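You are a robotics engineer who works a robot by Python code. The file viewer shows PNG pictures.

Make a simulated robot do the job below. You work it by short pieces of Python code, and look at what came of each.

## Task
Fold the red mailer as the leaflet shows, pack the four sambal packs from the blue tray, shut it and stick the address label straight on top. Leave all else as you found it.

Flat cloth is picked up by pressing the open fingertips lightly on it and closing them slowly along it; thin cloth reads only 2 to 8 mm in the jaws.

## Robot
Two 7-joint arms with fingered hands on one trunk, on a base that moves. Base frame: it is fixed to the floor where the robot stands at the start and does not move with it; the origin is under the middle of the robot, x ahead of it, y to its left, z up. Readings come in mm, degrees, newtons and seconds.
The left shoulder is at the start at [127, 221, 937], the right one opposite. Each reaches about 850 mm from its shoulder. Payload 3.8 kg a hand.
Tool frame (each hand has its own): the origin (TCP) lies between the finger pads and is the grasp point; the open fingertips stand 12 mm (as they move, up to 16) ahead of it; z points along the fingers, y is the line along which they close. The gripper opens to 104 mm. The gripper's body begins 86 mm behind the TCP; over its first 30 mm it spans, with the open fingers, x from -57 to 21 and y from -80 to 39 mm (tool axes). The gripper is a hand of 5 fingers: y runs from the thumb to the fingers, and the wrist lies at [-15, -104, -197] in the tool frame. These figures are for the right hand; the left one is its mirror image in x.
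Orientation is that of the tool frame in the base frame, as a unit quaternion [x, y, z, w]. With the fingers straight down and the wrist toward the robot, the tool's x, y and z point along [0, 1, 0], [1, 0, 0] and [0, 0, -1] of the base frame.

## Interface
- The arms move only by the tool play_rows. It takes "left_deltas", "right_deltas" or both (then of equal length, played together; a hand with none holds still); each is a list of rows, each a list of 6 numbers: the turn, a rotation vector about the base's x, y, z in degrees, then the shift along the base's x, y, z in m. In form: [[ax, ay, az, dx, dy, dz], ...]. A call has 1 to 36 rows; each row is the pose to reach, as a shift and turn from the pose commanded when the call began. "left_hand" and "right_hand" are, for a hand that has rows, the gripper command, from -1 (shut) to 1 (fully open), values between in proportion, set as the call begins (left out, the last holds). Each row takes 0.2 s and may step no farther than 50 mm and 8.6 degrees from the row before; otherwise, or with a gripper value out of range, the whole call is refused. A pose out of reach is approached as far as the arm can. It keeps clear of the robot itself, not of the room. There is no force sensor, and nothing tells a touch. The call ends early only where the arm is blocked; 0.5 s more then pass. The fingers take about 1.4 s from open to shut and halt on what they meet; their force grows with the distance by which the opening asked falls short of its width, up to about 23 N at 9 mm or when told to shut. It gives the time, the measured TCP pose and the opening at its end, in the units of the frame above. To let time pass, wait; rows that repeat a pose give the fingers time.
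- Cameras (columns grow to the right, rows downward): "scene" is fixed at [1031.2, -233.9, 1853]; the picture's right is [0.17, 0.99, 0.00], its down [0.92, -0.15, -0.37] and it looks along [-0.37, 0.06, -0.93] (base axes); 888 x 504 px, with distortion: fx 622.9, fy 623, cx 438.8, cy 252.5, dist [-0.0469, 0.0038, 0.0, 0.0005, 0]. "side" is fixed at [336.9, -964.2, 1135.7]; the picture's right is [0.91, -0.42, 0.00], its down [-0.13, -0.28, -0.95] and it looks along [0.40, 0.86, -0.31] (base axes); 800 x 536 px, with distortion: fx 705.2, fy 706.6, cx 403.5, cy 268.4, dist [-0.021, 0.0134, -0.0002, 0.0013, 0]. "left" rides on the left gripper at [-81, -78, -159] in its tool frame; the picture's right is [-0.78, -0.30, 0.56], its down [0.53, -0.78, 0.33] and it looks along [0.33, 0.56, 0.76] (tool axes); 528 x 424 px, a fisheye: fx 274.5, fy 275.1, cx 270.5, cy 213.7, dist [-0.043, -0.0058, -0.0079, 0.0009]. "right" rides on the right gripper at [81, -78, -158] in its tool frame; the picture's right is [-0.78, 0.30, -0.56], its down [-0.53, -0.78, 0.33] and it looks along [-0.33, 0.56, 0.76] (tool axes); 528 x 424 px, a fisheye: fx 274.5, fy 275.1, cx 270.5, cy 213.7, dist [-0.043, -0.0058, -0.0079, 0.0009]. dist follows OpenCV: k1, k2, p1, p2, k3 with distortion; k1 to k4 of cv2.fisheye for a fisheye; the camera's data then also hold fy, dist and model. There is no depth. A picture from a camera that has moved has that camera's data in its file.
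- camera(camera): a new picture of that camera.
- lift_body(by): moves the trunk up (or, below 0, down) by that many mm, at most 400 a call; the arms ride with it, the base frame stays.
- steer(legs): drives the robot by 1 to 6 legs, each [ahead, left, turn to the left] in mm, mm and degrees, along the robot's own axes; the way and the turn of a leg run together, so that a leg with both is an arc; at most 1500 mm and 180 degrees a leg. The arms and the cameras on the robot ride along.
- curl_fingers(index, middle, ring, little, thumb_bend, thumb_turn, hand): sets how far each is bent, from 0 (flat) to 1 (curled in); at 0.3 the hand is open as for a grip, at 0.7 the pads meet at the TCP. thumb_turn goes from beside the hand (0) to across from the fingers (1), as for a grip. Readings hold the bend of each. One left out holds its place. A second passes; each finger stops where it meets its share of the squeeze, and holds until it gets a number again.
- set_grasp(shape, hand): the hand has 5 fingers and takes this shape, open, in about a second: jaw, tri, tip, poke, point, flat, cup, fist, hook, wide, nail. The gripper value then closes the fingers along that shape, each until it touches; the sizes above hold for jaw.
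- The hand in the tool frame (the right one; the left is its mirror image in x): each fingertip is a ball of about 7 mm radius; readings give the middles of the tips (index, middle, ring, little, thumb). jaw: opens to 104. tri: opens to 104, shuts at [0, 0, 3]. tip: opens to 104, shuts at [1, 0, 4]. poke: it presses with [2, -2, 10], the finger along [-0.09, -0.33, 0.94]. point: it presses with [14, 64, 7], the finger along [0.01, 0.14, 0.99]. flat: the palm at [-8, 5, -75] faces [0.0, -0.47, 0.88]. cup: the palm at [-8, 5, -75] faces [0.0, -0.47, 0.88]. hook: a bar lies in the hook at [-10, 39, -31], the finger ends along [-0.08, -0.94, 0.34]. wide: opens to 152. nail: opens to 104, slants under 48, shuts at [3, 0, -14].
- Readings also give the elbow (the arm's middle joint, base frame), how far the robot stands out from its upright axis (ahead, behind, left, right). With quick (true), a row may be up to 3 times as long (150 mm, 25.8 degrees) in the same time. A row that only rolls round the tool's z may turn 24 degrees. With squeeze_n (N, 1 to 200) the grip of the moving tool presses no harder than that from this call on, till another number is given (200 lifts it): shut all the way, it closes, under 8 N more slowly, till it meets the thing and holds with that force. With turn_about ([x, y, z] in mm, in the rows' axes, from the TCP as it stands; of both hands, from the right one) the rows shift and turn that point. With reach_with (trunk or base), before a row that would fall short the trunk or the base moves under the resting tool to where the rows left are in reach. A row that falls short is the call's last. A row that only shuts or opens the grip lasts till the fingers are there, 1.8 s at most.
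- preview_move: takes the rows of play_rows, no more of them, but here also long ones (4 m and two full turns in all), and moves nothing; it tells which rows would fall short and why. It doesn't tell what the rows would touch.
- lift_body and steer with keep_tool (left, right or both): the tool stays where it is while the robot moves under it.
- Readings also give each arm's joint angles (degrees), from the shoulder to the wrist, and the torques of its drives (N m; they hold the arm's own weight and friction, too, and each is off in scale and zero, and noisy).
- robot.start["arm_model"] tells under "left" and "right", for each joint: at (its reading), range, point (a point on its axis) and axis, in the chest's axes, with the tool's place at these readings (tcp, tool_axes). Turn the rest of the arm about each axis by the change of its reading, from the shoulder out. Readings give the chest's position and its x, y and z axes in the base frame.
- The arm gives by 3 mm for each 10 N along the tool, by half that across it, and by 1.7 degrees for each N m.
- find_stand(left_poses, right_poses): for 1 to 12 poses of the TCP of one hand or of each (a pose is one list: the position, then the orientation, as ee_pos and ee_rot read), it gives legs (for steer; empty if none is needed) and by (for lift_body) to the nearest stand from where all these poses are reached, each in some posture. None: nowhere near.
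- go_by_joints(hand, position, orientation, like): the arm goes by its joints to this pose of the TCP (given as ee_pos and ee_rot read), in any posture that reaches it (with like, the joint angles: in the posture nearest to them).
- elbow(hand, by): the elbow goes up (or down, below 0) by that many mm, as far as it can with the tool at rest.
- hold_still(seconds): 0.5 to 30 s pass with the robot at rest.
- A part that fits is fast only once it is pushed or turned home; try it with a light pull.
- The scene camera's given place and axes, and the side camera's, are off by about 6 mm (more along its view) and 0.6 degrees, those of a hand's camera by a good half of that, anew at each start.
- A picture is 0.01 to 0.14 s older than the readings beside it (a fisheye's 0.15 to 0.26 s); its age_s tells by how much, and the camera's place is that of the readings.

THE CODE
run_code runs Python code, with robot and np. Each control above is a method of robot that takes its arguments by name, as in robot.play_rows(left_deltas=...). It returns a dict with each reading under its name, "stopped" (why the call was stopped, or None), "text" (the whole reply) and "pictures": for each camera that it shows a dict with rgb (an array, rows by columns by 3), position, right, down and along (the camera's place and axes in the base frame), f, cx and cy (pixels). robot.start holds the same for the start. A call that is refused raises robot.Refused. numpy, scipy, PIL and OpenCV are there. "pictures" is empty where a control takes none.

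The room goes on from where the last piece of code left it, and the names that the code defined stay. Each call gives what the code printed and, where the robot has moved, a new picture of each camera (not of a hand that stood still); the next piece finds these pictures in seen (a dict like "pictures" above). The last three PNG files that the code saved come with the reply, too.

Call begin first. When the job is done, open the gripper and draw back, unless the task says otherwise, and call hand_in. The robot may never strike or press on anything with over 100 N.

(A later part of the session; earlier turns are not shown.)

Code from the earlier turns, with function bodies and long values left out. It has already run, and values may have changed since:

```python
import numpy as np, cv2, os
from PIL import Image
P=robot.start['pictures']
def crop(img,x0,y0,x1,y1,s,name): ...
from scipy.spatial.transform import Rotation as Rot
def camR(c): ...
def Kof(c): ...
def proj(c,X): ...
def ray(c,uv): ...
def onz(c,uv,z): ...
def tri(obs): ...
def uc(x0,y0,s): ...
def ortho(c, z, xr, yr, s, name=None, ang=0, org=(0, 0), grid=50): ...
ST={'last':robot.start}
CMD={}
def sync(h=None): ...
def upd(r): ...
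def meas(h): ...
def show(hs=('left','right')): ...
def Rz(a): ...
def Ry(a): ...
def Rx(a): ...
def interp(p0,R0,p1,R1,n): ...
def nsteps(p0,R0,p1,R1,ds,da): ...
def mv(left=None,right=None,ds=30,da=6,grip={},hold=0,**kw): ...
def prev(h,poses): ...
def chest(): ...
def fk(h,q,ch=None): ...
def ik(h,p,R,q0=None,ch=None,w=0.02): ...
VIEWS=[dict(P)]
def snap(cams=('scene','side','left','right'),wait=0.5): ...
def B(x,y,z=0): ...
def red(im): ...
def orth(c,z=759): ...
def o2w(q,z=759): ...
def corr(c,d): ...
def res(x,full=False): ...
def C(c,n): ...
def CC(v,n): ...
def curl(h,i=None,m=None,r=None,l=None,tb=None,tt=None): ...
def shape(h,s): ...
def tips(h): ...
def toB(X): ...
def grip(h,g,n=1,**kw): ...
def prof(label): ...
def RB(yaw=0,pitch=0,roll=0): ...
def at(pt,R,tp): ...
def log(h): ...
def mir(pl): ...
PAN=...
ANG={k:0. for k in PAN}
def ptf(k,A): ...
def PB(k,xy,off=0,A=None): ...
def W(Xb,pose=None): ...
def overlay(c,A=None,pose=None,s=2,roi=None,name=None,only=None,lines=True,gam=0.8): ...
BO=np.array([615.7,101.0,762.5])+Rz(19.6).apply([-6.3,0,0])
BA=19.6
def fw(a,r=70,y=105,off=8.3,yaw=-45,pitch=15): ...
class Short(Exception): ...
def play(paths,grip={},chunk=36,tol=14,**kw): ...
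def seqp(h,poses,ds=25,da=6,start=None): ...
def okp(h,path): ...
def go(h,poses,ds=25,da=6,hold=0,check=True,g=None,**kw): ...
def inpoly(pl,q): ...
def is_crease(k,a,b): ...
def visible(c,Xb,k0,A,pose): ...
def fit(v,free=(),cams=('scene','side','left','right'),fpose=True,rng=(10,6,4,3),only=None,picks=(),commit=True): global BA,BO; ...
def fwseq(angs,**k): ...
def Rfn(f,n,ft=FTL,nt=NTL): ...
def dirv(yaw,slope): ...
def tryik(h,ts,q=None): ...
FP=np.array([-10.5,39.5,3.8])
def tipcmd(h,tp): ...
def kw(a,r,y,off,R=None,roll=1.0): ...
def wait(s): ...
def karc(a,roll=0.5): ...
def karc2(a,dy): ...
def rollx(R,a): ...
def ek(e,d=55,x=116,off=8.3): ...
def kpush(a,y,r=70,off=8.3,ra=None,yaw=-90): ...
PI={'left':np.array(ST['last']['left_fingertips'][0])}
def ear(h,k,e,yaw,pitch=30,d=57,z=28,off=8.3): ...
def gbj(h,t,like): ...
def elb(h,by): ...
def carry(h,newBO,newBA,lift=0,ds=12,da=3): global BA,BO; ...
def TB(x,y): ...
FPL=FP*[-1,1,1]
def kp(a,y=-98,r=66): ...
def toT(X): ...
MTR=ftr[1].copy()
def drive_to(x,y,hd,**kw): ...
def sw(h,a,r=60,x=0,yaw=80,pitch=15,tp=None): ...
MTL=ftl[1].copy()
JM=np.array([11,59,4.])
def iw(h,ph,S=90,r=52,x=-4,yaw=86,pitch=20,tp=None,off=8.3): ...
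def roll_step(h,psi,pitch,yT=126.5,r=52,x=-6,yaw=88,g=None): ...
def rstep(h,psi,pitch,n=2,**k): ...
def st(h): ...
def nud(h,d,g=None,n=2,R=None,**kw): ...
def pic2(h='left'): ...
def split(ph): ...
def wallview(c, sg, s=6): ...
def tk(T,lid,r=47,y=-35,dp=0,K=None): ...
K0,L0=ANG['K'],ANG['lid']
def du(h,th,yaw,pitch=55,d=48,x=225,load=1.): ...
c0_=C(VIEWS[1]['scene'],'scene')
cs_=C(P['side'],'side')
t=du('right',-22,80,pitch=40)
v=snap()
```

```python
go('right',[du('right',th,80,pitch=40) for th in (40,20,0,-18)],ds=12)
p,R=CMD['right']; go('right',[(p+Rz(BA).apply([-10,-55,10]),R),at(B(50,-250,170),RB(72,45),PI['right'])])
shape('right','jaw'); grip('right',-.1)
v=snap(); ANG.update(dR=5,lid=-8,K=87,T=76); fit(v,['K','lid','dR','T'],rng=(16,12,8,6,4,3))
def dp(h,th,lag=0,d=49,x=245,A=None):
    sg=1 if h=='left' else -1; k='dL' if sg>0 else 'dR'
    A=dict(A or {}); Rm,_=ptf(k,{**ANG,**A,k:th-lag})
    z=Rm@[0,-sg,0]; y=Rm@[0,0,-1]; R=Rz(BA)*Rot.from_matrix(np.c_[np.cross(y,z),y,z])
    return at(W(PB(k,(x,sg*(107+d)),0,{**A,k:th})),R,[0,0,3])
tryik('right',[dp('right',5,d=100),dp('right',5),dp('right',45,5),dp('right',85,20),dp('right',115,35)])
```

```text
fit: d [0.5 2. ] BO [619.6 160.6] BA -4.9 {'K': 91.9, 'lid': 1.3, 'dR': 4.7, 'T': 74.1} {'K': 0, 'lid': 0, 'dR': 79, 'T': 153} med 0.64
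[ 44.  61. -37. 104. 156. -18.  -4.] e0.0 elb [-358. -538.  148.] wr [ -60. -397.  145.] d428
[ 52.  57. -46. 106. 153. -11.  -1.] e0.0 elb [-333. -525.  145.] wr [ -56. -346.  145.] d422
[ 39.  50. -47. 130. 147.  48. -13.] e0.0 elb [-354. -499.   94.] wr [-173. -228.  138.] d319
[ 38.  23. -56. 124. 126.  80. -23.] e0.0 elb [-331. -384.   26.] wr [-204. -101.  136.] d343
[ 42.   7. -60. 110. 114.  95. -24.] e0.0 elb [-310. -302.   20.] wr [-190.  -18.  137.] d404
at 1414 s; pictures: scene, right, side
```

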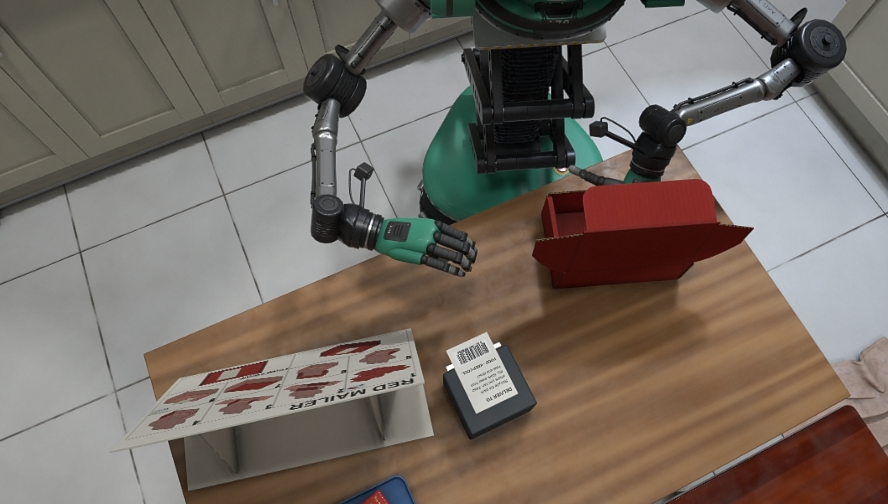

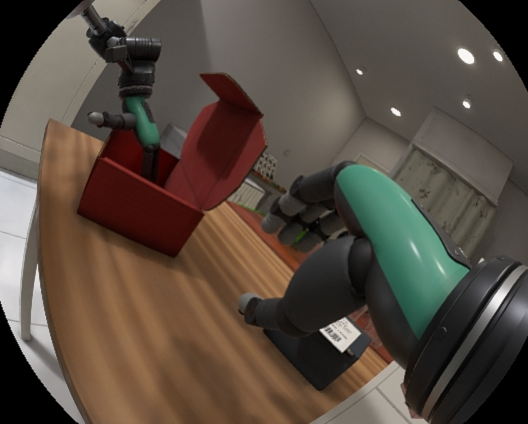

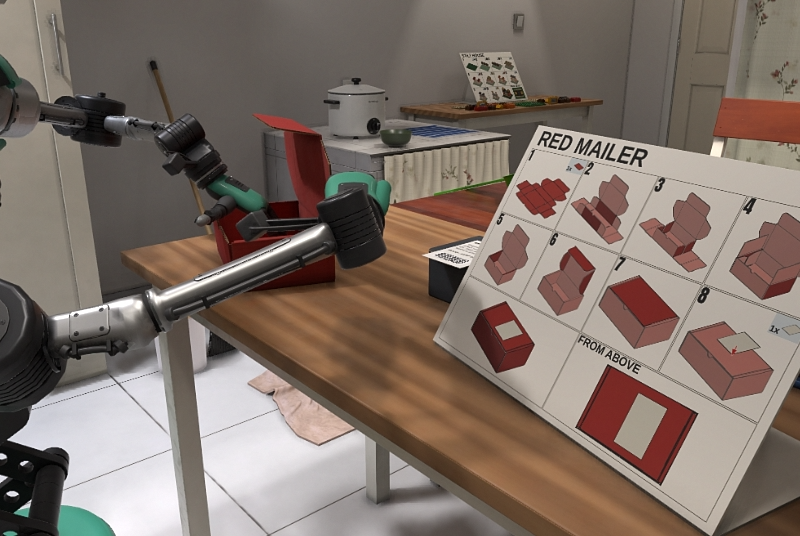

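```python
import inspect, time
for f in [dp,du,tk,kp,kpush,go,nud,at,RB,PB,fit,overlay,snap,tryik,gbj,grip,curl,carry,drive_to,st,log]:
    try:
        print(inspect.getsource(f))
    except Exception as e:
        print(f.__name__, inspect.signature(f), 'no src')
print(BO,BA,ANG)
print(PAN)
```

```text
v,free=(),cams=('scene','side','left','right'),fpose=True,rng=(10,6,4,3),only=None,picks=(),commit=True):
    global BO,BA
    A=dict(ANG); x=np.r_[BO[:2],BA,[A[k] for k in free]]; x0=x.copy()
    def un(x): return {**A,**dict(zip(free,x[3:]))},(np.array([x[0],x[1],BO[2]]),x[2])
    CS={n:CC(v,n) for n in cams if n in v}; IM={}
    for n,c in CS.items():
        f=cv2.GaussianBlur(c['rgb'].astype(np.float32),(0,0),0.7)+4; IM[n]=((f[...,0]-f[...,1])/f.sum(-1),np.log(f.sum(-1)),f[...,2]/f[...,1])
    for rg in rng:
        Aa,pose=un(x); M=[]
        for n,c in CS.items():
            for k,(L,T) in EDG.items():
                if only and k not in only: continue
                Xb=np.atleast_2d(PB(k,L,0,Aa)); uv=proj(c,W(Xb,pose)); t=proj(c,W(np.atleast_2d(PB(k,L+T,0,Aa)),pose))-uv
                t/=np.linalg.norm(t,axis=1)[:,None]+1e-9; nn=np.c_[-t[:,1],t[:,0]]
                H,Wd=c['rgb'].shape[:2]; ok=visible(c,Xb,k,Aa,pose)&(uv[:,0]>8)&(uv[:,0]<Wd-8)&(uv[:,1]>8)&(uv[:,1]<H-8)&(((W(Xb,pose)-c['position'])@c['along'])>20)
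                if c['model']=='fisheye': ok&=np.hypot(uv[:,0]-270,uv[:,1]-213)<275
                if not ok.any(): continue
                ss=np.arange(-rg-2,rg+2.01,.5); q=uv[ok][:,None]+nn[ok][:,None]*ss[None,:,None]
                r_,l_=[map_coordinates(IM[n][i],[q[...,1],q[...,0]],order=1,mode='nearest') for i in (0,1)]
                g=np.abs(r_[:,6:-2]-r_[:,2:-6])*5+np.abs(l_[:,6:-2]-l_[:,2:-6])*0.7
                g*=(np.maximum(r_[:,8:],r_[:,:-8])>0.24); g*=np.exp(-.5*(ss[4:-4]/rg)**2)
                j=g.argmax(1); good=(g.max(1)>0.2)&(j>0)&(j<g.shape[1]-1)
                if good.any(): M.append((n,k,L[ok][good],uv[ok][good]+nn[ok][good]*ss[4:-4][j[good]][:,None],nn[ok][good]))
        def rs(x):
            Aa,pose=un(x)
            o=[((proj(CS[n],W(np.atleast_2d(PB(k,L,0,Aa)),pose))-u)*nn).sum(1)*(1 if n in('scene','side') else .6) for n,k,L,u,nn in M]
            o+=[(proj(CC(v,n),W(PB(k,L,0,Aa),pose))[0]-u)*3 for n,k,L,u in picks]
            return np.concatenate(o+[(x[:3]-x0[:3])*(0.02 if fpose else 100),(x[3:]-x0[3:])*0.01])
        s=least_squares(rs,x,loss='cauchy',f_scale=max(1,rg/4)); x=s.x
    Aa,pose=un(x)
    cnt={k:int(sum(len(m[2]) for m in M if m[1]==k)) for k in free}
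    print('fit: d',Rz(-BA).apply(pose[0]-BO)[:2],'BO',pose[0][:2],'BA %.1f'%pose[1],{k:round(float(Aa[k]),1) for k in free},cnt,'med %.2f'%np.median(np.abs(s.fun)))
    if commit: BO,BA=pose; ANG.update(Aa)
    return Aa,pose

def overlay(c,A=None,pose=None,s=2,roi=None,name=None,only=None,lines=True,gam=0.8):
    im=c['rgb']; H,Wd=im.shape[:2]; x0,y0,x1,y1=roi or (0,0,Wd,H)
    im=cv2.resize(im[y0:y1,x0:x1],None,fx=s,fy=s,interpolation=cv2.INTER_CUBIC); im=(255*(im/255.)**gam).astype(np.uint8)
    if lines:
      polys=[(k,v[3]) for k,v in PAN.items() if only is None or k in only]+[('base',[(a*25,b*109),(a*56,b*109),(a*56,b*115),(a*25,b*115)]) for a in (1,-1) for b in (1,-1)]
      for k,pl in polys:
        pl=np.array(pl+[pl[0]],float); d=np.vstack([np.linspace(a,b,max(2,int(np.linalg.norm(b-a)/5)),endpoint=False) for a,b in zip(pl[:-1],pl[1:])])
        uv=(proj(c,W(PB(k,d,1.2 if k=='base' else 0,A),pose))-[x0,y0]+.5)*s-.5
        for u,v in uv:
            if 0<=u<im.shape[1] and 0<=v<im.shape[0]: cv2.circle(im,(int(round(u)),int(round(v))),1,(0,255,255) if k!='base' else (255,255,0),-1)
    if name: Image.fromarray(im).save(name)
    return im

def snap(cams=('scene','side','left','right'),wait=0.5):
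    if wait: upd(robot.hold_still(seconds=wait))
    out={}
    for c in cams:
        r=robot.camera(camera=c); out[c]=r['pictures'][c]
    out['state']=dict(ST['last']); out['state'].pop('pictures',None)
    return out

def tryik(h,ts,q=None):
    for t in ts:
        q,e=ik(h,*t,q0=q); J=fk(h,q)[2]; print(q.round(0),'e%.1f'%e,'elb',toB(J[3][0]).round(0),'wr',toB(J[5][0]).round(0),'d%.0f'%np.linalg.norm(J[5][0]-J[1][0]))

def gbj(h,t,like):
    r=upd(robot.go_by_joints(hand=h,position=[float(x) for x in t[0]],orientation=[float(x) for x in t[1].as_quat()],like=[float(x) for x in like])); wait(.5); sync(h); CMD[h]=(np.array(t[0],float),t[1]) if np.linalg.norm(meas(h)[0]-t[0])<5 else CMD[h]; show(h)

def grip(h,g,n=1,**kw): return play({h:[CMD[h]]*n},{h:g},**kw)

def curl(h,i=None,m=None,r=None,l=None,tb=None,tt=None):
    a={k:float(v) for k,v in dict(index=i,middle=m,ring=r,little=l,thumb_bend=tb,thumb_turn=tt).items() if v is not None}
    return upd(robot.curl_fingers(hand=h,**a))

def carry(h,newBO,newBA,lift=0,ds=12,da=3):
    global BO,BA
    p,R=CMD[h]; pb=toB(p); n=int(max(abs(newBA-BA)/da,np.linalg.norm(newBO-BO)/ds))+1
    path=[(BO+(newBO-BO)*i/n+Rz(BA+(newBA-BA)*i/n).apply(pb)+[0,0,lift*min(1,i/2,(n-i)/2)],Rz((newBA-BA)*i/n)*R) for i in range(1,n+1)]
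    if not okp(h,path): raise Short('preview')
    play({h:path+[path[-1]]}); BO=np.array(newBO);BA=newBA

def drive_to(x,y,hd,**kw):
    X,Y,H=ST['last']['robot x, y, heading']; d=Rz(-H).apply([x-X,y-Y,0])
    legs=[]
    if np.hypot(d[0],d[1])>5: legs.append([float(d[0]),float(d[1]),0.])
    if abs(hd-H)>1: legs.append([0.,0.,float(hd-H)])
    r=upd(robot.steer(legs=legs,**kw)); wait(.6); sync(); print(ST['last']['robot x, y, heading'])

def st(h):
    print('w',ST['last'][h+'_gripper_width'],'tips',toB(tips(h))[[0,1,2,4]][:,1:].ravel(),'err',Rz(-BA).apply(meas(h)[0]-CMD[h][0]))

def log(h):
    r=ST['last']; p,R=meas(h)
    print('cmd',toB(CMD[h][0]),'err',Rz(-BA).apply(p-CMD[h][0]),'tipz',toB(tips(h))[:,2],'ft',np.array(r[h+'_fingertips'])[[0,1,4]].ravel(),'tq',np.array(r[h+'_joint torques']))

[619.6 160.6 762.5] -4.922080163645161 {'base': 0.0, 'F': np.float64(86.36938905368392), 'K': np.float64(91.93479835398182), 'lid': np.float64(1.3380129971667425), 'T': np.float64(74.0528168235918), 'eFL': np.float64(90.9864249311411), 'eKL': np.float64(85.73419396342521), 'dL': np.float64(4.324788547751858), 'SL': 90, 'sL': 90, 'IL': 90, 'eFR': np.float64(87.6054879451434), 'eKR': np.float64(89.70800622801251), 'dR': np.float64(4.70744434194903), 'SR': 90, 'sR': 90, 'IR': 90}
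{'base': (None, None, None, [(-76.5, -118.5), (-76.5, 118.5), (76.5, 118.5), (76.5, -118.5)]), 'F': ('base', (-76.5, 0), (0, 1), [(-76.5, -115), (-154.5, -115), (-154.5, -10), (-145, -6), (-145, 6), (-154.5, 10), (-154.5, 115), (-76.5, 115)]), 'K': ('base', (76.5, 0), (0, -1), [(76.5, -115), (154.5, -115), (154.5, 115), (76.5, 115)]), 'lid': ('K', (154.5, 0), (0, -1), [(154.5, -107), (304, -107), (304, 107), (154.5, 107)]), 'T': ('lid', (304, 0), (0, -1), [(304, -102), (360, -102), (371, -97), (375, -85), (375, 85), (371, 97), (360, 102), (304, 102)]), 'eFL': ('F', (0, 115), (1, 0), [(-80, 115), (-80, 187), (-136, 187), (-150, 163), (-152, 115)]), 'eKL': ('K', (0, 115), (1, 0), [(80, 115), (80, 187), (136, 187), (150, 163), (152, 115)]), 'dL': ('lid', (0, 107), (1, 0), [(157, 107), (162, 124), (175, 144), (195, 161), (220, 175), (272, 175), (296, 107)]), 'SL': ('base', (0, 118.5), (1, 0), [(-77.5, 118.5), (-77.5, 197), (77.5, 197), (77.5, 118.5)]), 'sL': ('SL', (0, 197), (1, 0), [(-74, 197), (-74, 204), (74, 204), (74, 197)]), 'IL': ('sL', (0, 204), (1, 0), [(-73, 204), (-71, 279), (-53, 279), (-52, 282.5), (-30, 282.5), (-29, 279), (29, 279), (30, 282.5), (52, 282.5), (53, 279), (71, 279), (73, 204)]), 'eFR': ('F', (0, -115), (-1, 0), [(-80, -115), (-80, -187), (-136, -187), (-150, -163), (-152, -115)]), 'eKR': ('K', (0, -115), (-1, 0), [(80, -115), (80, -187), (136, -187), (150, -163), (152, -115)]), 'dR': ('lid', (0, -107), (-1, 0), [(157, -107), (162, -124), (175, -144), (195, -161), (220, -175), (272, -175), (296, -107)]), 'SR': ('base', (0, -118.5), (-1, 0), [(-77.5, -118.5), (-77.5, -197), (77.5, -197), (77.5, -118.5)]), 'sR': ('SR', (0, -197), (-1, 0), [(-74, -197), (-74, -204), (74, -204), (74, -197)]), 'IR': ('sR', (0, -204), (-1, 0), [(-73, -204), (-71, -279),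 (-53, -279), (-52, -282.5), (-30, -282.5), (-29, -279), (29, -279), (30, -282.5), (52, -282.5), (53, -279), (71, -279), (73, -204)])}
at 1414 s; pictures: none, as the robot has not moved
```

```python
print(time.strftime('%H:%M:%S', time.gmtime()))
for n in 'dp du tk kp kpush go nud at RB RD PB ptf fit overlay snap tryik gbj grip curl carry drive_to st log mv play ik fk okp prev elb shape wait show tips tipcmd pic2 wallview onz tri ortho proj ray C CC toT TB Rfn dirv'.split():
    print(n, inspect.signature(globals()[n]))
import dis
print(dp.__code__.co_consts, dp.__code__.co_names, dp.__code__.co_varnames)
print(FP,FPL,PI,MTR,MTL,JM)
v=snap()
Image.fromarray(v['scene']['rgb']).resize((1776,1008)).save('a.png')
Image.fromarray(v['side']['rgb']).resize((1600,1072)).save('b.png')
print({k:v_ for k,v_ in ST['last'].items() if k not in('text','pictures')})
```

```text
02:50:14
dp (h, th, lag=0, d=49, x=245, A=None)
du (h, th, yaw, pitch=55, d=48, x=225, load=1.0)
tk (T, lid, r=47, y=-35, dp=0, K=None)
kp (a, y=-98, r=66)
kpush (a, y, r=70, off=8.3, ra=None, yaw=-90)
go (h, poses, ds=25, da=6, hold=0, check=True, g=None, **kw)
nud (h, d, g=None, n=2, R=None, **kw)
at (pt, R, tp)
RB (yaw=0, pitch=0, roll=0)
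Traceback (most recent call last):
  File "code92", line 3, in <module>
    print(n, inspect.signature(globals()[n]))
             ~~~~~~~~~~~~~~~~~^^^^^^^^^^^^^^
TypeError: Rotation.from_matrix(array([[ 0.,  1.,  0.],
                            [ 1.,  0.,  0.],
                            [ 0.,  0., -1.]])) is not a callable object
at 1414 s; pictures: none, as the robot has not moved
```

```python
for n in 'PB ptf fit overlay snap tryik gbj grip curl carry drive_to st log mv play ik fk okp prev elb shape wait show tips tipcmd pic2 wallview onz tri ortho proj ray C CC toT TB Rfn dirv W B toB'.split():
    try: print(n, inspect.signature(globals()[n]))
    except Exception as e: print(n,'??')
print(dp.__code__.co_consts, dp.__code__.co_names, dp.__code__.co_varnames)
print(FP,FPL,PI,MTR,MTL,JM)
v=snap()
Image.fromarray(v['scene']['rgb']).resize((1776,1008)).save('a.png')
Image.fromarray(v['side']['rgb']).resize((1600,1072)).save('b.png')
print({k:v_ for k,v_ in ST['last'].items() if k not in('text','pictures')})
for th,lag in [(5,0),(45,5),(85,20),(115,35)]:
    p,R=dp('right',th,lag); print(th,lag,toB(p).round(0),(Rz(-BA)*R).as_matrix().T.round(2).tolist())
```

```text
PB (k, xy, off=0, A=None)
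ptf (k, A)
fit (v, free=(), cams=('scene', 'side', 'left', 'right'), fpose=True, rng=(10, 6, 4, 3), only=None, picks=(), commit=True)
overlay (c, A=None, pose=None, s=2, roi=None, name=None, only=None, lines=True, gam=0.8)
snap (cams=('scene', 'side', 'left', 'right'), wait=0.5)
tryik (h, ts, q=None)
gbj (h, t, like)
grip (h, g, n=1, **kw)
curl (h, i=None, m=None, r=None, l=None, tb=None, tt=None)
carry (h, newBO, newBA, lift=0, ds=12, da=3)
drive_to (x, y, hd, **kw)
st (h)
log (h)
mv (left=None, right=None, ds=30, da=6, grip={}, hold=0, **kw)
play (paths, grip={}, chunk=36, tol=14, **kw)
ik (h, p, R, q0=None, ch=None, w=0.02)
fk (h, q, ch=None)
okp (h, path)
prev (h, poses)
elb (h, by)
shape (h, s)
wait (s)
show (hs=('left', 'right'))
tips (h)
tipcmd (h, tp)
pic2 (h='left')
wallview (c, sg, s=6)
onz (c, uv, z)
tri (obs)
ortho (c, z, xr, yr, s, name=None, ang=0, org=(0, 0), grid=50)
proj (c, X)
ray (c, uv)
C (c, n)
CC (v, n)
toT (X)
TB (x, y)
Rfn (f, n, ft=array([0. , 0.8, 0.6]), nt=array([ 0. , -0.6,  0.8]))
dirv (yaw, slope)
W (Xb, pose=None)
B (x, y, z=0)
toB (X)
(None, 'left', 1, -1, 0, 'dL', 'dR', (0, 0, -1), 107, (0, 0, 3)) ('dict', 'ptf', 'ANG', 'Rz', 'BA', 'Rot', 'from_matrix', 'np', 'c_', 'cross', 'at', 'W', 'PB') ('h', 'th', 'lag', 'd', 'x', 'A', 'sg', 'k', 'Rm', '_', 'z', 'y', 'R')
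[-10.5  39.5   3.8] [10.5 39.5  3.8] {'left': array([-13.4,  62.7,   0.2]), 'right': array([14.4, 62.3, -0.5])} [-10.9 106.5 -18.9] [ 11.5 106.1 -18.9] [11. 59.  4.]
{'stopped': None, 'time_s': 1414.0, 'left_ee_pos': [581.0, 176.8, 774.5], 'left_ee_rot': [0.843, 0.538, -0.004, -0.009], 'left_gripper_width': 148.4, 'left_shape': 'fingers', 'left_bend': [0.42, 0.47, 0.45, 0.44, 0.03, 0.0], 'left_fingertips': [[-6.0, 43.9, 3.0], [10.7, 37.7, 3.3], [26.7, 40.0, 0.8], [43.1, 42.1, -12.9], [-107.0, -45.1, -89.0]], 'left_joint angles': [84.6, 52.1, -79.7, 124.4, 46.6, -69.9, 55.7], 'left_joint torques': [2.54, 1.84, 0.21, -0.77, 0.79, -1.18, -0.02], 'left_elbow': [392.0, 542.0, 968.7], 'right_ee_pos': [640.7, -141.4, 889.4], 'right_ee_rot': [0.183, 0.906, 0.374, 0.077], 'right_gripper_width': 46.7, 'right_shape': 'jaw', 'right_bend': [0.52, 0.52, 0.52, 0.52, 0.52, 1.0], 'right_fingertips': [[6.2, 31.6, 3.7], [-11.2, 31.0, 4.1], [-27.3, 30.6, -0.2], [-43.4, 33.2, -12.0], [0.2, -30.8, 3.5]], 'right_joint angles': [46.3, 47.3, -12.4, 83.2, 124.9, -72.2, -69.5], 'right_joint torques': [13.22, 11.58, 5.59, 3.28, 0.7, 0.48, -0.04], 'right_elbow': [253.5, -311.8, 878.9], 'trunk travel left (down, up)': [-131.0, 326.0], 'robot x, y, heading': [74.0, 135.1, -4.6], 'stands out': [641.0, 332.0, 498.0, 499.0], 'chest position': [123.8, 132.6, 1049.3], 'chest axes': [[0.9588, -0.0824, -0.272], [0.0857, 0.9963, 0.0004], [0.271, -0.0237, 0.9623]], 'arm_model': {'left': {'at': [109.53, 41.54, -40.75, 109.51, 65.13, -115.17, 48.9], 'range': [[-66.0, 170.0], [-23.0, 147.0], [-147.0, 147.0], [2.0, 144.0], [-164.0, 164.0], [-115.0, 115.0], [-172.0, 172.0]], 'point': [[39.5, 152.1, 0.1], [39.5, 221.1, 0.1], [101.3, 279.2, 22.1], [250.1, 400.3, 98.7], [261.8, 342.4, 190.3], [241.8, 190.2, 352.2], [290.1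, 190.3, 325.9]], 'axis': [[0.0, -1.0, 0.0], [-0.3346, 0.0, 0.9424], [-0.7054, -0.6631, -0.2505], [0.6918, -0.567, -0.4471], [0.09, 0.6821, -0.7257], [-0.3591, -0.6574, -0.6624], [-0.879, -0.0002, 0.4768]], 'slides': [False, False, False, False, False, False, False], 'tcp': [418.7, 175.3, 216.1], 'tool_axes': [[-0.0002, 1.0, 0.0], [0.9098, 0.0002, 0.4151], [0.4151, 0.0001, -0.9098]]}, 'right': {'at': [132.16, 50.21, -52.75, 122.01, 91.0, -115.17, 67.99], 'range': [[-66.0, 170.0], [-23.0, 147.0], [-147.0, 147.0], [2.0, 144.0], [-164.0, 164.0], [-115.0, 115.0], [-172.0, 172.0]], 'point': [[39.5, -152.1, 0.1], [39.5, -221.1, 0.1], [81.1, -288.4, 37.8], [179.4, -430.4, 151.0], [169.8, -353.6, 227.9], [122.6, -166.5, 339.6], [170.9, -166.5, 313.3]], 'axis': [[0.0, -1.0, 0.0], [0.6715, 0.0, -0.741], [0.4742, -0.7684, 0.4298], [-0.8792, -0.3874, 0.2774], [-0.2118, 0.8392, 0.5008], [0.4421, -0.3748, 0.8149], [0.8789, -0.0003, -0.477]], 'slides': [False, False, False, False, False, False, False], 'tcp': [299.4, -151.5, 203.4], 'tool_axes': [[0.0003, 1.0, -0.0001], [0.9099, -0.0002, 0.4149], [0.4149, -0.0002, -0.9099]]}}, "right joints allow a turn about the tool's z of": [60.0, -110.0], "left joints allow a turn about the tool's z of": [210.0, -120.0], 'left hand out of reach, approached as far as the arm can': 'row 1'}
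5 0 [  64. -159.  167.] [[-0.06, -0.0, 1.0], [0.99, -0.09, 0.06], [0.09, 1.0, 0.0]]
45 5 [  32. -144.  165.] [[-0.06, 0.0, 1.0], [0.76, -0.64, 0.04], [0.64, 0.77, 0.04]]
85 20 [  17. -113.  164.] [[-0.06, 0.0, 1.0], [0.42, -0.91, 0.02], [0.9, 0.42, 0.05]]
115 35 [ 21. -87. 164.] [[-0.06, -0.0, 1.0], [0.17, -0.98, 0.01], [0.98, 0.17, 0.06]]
at 1414 s; pictures: scene, side, a.png, b.png
```

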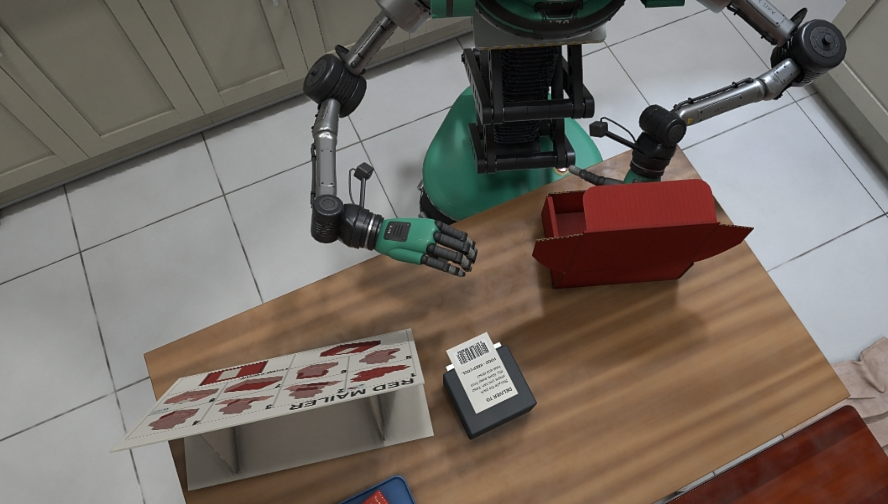

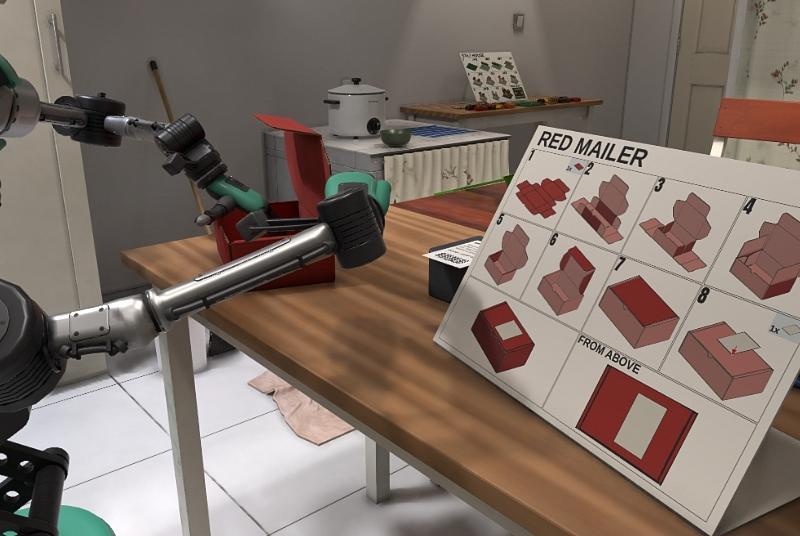

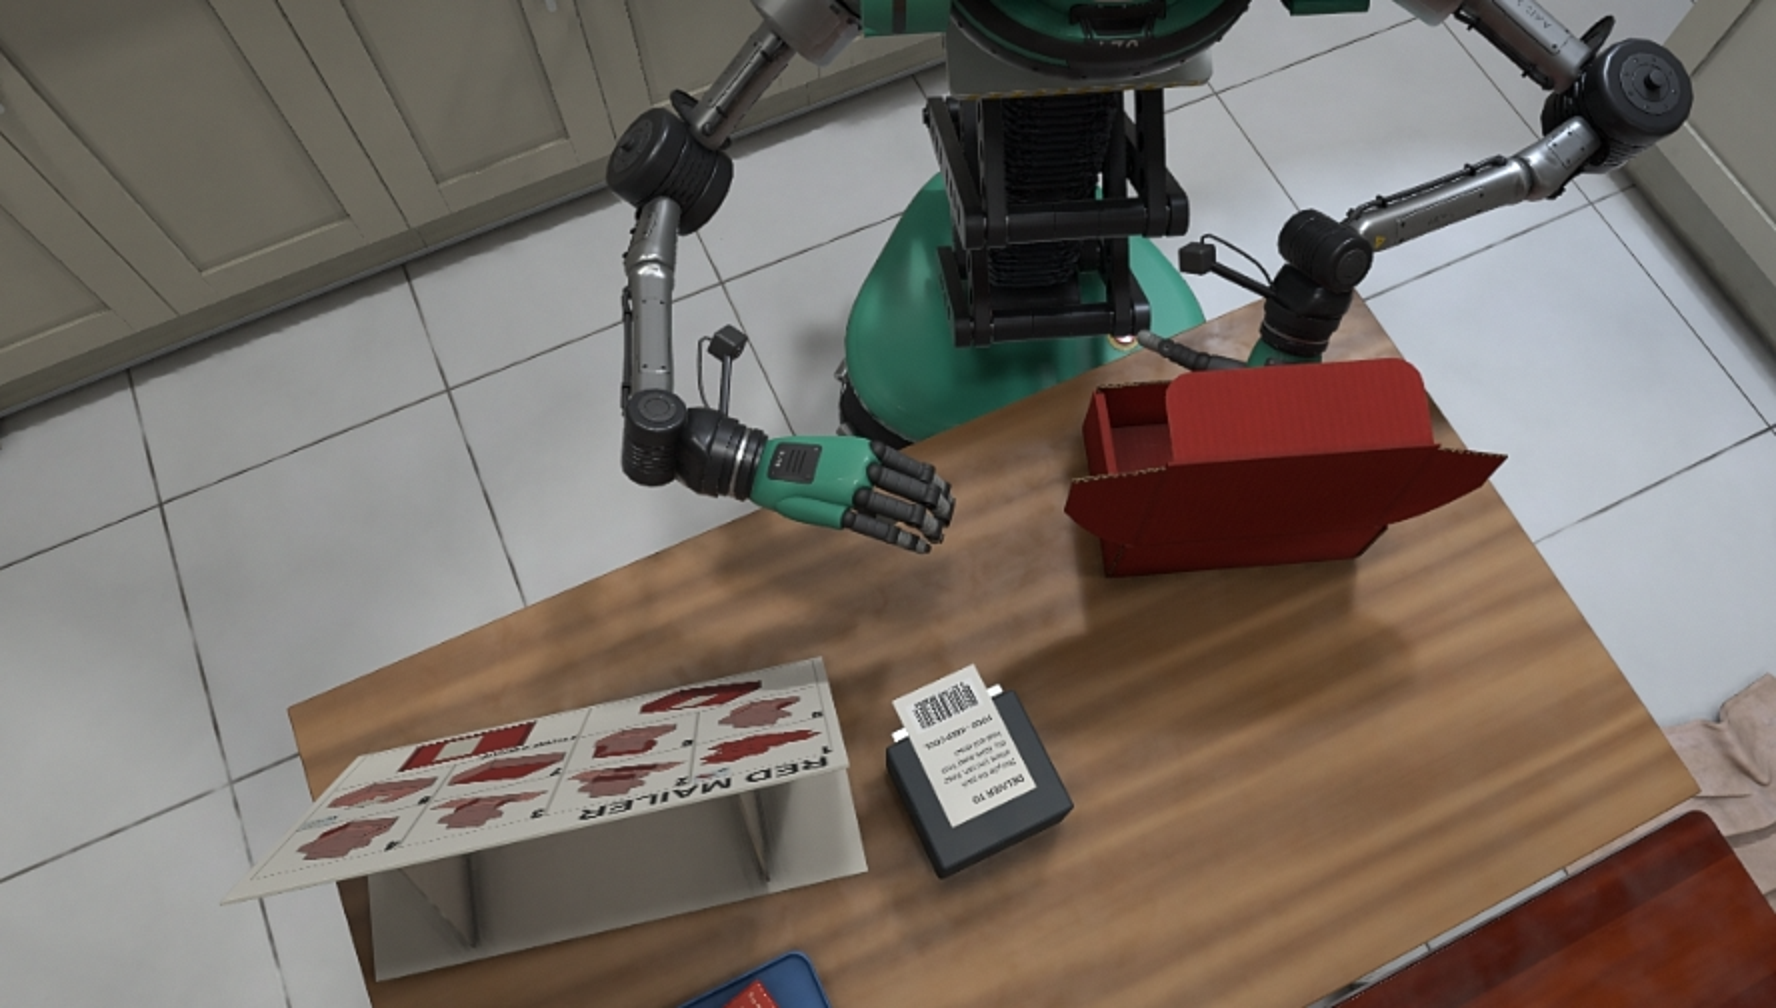

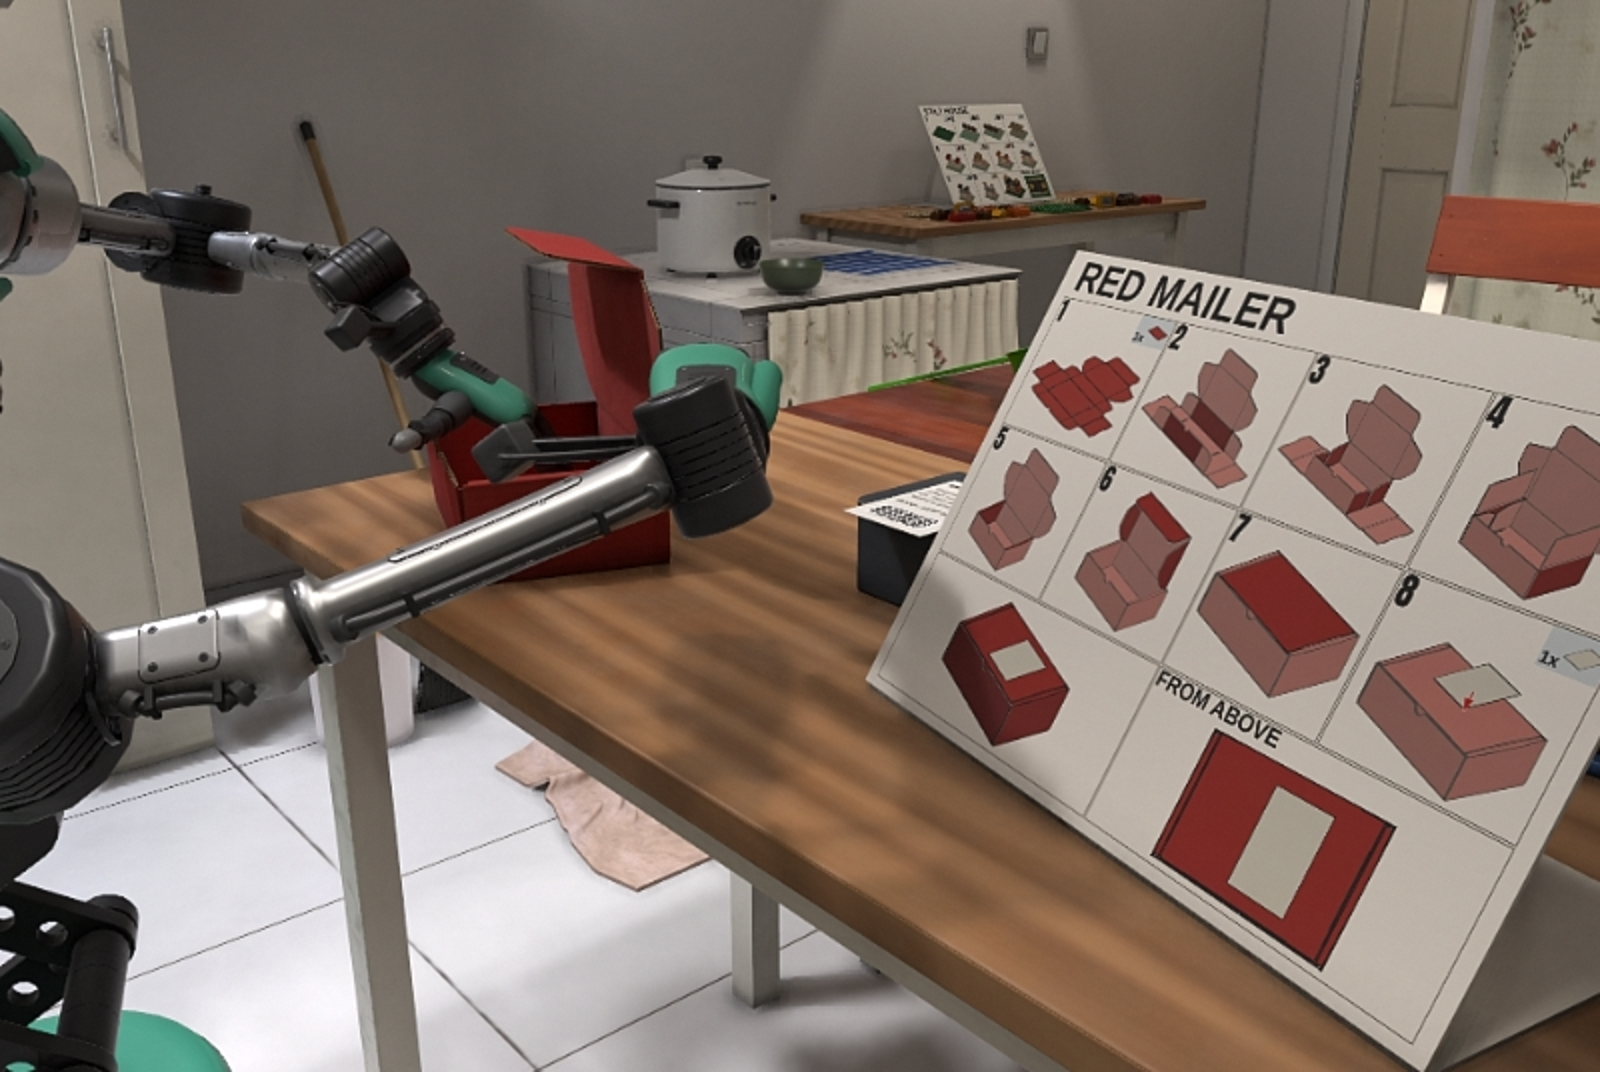

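```python
fit(v,['lid','T','dR','dL'])
print('left')
tryik('left',[at(B(0,15,10),RB(-20,-3),FPL),at(B(0,20,10),RB(-35,-3),FPL),at(B(0,25,10),RB(-50,-3),FPL),at(B(0,25,-4),RB(-50,-3),FPL)])
print('right')
tryik('right',[dp('right',5,0,100),dp('right',5,0,47),dp('right',25,0,47),dp('right',45,10,47),dp('right',70,20,47),dp('right',90,35,47),dp('right',115,55,47)])
def dp2(h,th,lag=0,d=47,x=245,A=None,tilt=25):
    # as dp, with the hand tilted about the flap normal so that the wrist is higher
    p,R=dp(h,th,lag,d,x,A); pt=p+R.apply([0,0,3]); sg=1 if h=='right' else -1
    R2=R*Rot.from_rotvec([0,-sg*np.radians(tilt),0])
    return at(pt,R2,[0,0,3])
print(toB(dp2('right',5)[0]),(Rz(-BA)*dp2('right',5)[1]).as_matrix().T.round(2))
tryik('right',[dp2('right',5,0,100),dp2('right',5,0,47),dp2('right',25,0,47),dp2('right',45,10,47),dp2('right',70,20,47),dp2('right',90,35,47),dp2('right',115,55,47)])
```

```text
fit: d [-0.1 -0.6] BO [619.5 160. ] BA -4.5 {'lid': 1.5, 'T': 74.9, 'dR': 5.6, 'dL': 1.5} {'lid': 0, 'T': 154, 'dR': 82, 'dL': 88} med 0.53
left
[ 85.  52. -79. 124.  50. -71.  55.] e0.0 elb [-259.  365.  211.] wr [-124.   65.  218.] d346
[ 86.  57. -78. 122.  60. -62.  33.] e0.0 elb [-277.  382.  218.] wr [-107.  100.  218.] d355
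[ 85.  59. -77. 117.  74. -57.   8.] e0.0 elb [-285.  389.  221.] wr [-82. 130. 218.] d376
[ 84.  59. -78. 116.  72. -55.   8.] e0.0 elb [-286.  388.  217.] wr [-82. 130. 204.] d378
right
[ 44.  60. -36. 104. 155. -19.  -3.] e0.0 elb [-360. -533.  146.] wr [ -61. -397.  144.] d430
[ 52.  56. -46. 105. 152. -11.  -1.] e0.0 elb [-335. -520.  143.] wr [ -56. -344.  144.] d424
[ 44.  58. -46. 122. 151.  23.  -4.] e0.0 elb [-357. -525.  133.] wr [-129. -287.  140.] d353
[ 41.  53. -48. 128. 148.  40.  -9.] e0.0 elb [-357. -510.  111.] wr [-164. -244.  138.] d326
[ 39.  40. -53. 130. 139.  63. -17.] e0.0 elb [-344. -456.   63.] wr [-195. -172.  136.] d318
[ 40.  32. -55. 128. 134.  71. -20.] e0.0 elb [-335. -423.   45.] wr [-201. -136.  136.] d328
[ 41.  24. -58. 123. 129.  77. -22.] e0.0 elb [-322. -384.   33.] wr [-198.  -97.  136.] d350
[  64.  -156.5  168.1] [[-0.   0.4  0.9]
 [ 1.  -0.1  0.1]
 [ 0.1  0.9 -0.4]]
[ 37.  34.  -4. 110.  73. -58.  46.] e0.0 elb [-339. -450.   61.] wr [ -65. -385.  230.] d405
[ 41.  29. -11. 111.  63. -57.  52.] e0.0 elb [-322. -426.   54.] wr [ -60. -332.  230.] d400
[ 30.  18. -10. 127.  27. -62.  74.] e0.0 elb [-360. -373.   12.] wr [-129. -276.  226.] d330
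[ 26.  11. -15. 133.   6. -66.  83.] e0.0 elb [-378. -336.   -3.] wr [-162. -234.  224.] d303
[ 23.   2. -27. 134. -24. -72.  95.] e0.0 elb [-391. -283.  -10.] wr [-191. -164.  223.] d297
[ 24.  -2. -32. 132. -35. -75. 100.] e0.0 elb [-390. -261.   -9.] wr [-196. -129.  222.] d309
[ 26.  -7. -37. 127. -45. -77. 105.] e0.0 elb [-382. -237.   -4.] wr [-193.  -91.  222.] d333
at 1414 s; pictures: none, as the robot has not moved
```

```python
go('left',[at(B(0,15,22),RB(-20,-3),FPL),at(B(-3,25,22),RB(-40,-3),FPL),at(B(-3,25,8),RB(-40,-3),FPL),at(B(-3,25,-4),RB(-40,-3),FPL)],ds=10,hold=2)
log('left')
v=snap(); fit(v,[],rng=(16,12,8,5)); fit(v,['lid','T','dR','dL'])
go('right',[dp2('right',5,0,115,252),dp2('right',5,0,95,252)],g=-0.2,hold=2)
print(ST['last']['right_joint angles'])
v=snap(); 
overlay(CC(v,'right'),s=2,name='a.png',only=['lid','dR','T'])
overlay(CC(v,'scene'),s=3,roi=(350,100,780,330),name='b.png',only=['lid','dR','T','dL'])
```

```text
cmd [-39.8  42.2   1.9] err [ 1.5 -2.1 10.6] tipz [  8.8   8.5  11.1  24.8 101.7] ft [  -5.2   40.5    2.9   10.7   37.7    3.3 -107.   -45.1  -89. ] tq [ 1.7  1.5  0.7  0.5  0.4 -1.3 -0.1]
fit: d [-0.2 -0.6] BO [619.2 159.4] BA -4.6 {} {} med 0.70
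fit: d [-0.1 -0.6] BO [619.1 158.8] BA -4.3 {'lid': 1.4, 'T': 75.1, 'dR': 6.4, 'dL': 0.5} {'lid': 0, 'T': 154, 'dR': 79, 'dL': 89} med 0.52
[57.7, 64.5, -40.0, 110.0, 93.2, -29.7, 52.1]
at 1422 s; pictures: scene, right, left, side, a.png, b.png
```

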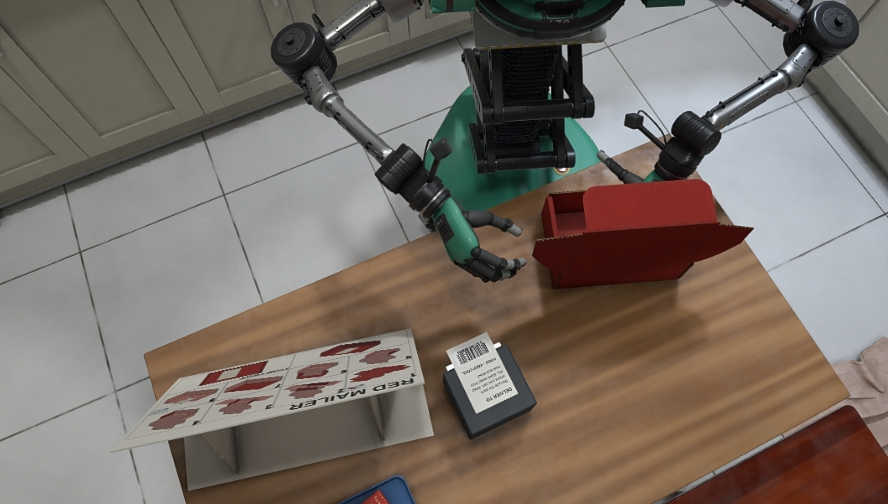

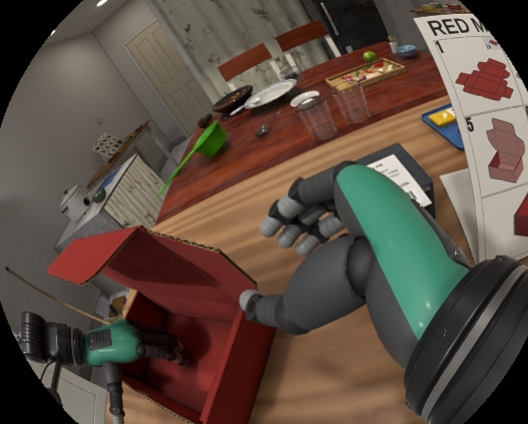

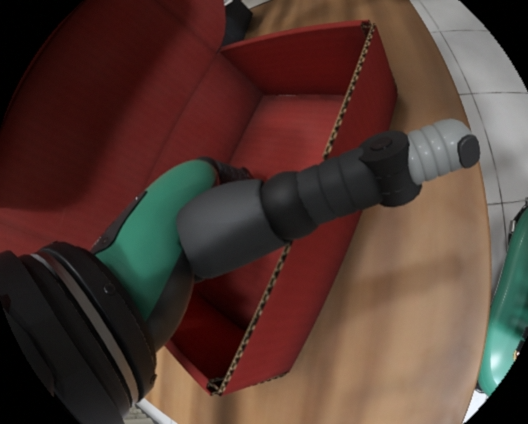

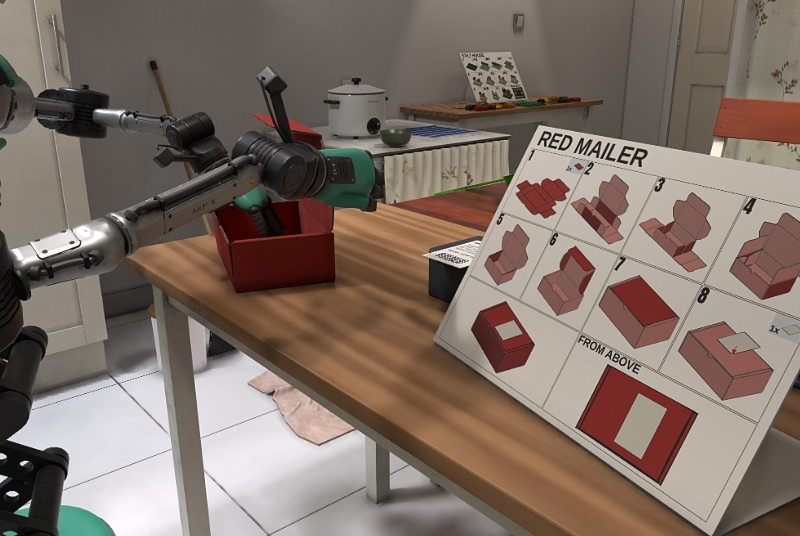

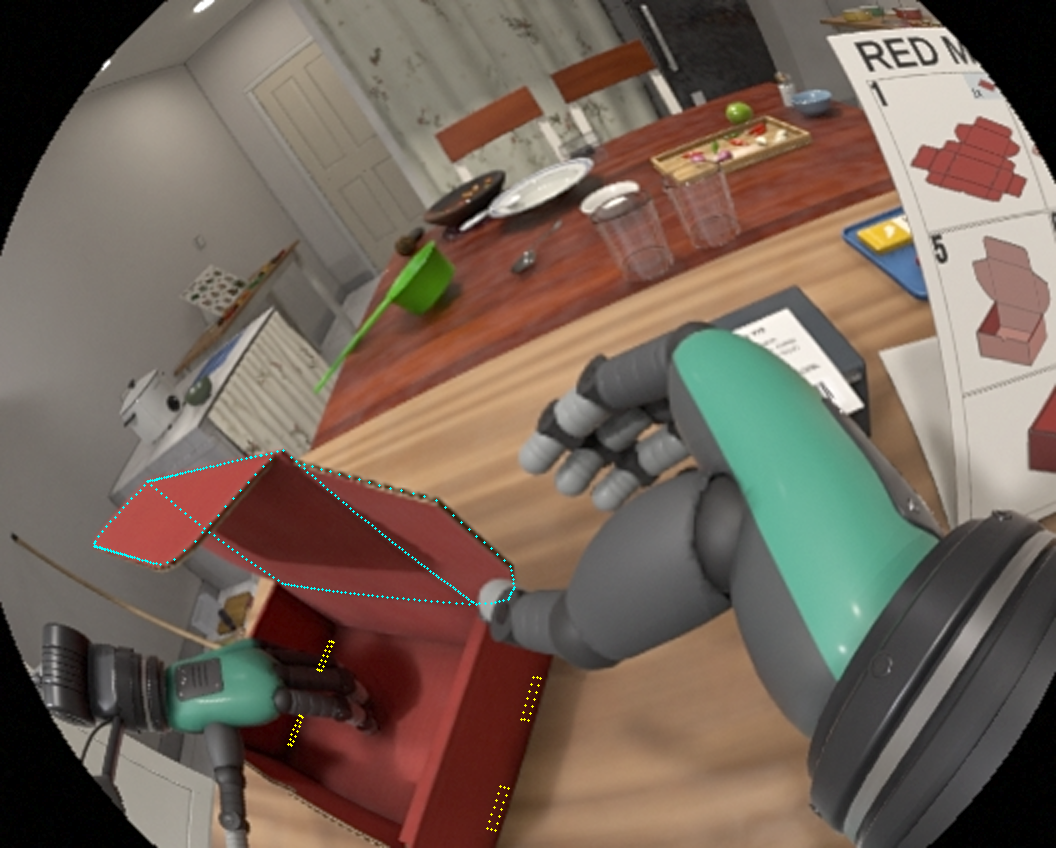

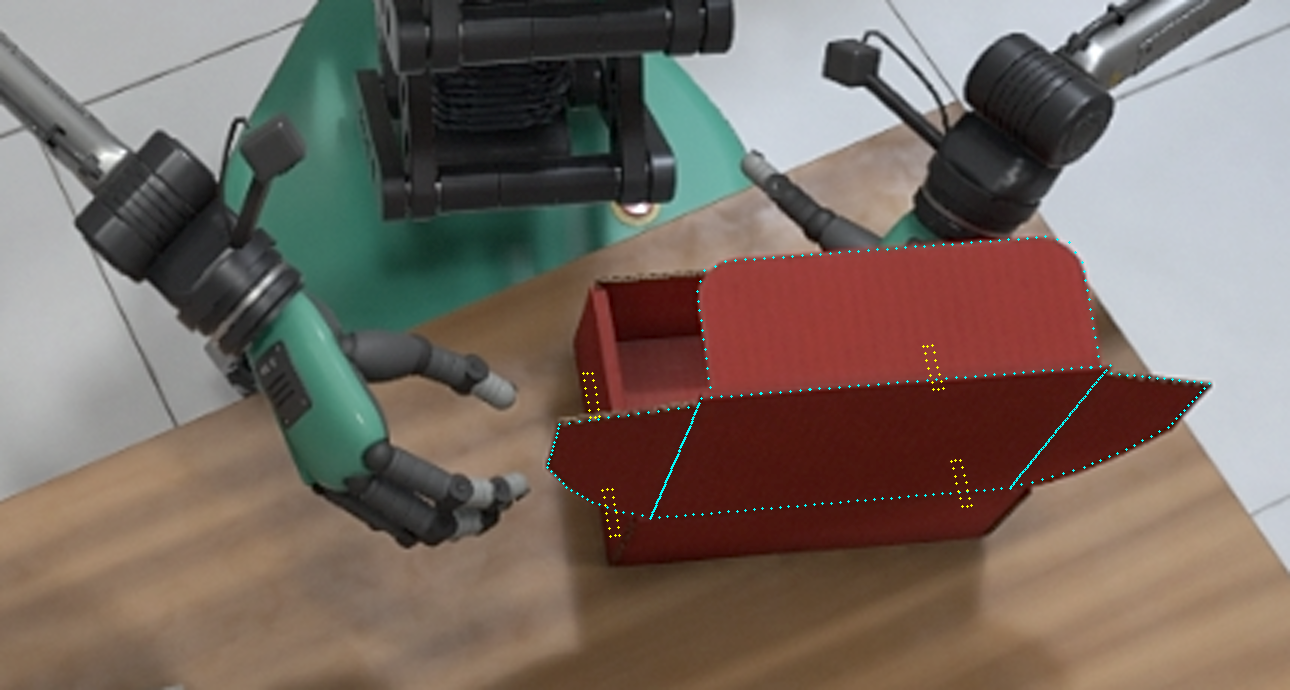

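```python
elb('right',-110); print(ST['last']['right_joint angles'],ST['last']['right_elbow'])
go('right',[dp2('right',6,0,95,252),dp2('right',6,0,45,252)],ds=15,hold=1)
grip('right',-1,n=3); wait(.5); st('right')
go('right',[dp2('right',th,lag,45,252) for th,lag in [(15,0),(25,0),(35,3),(45,6)]],ds=10,da=4,hold=2)
st('right'); print(ST['last']['right_joint angles'])
v=snap(); ANG['dR']=45
fit(v,['lid','T','dR','dL'],rng=(16,10,6,4,3))
overlay(CC(v,'right'),s=2,name='a.png',only=['lid','dR','T'])
overlay(CC(v,'scene'),s=3,roi=(350,100,780,330),name='b.png',only=['lid','dR','T','dL'])
```

```text
right p [662.6 -50.2 939. ] err [-0.5 -0.8  1.6] rerr [0.3 0.1 0.2] w 40.9 q [ 40.  39.  -9. 110.  76. -54.  48.] elb [ 245. -282.  840.]
[39.6, 39.4, -8.7, 110.1, 75.5, -54.2, 48.5] [244.7, -281.9, 840.1]
w 0.0 tips [-147.8  181.4 -157.3  165.6 -166.9  150.7 -151.6  175.3] err [-1.8 -0.8  0.3]
w 0.0 tips [-140.6  177.6 -147.1  163.4 -153.8  148.9 -135.3  172.7] err [-0.7 -1.3  0.7]
[29.9, 19.3, -21.0, 134.1, 1.4, -68.2, 96.4]
fit: d [-0.6  0.1] BO [618.5 159. ] BA -4.6 {'lid': 1.9, 'T': 75.6, 'dR': 43.6, 'dL': 0.0} {'lid': 0, 'T': 154, 'dR': 68, 'dL': 58} med 0.57
at 1432 s; pictures: scene, right, side, a.png, b.png
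```

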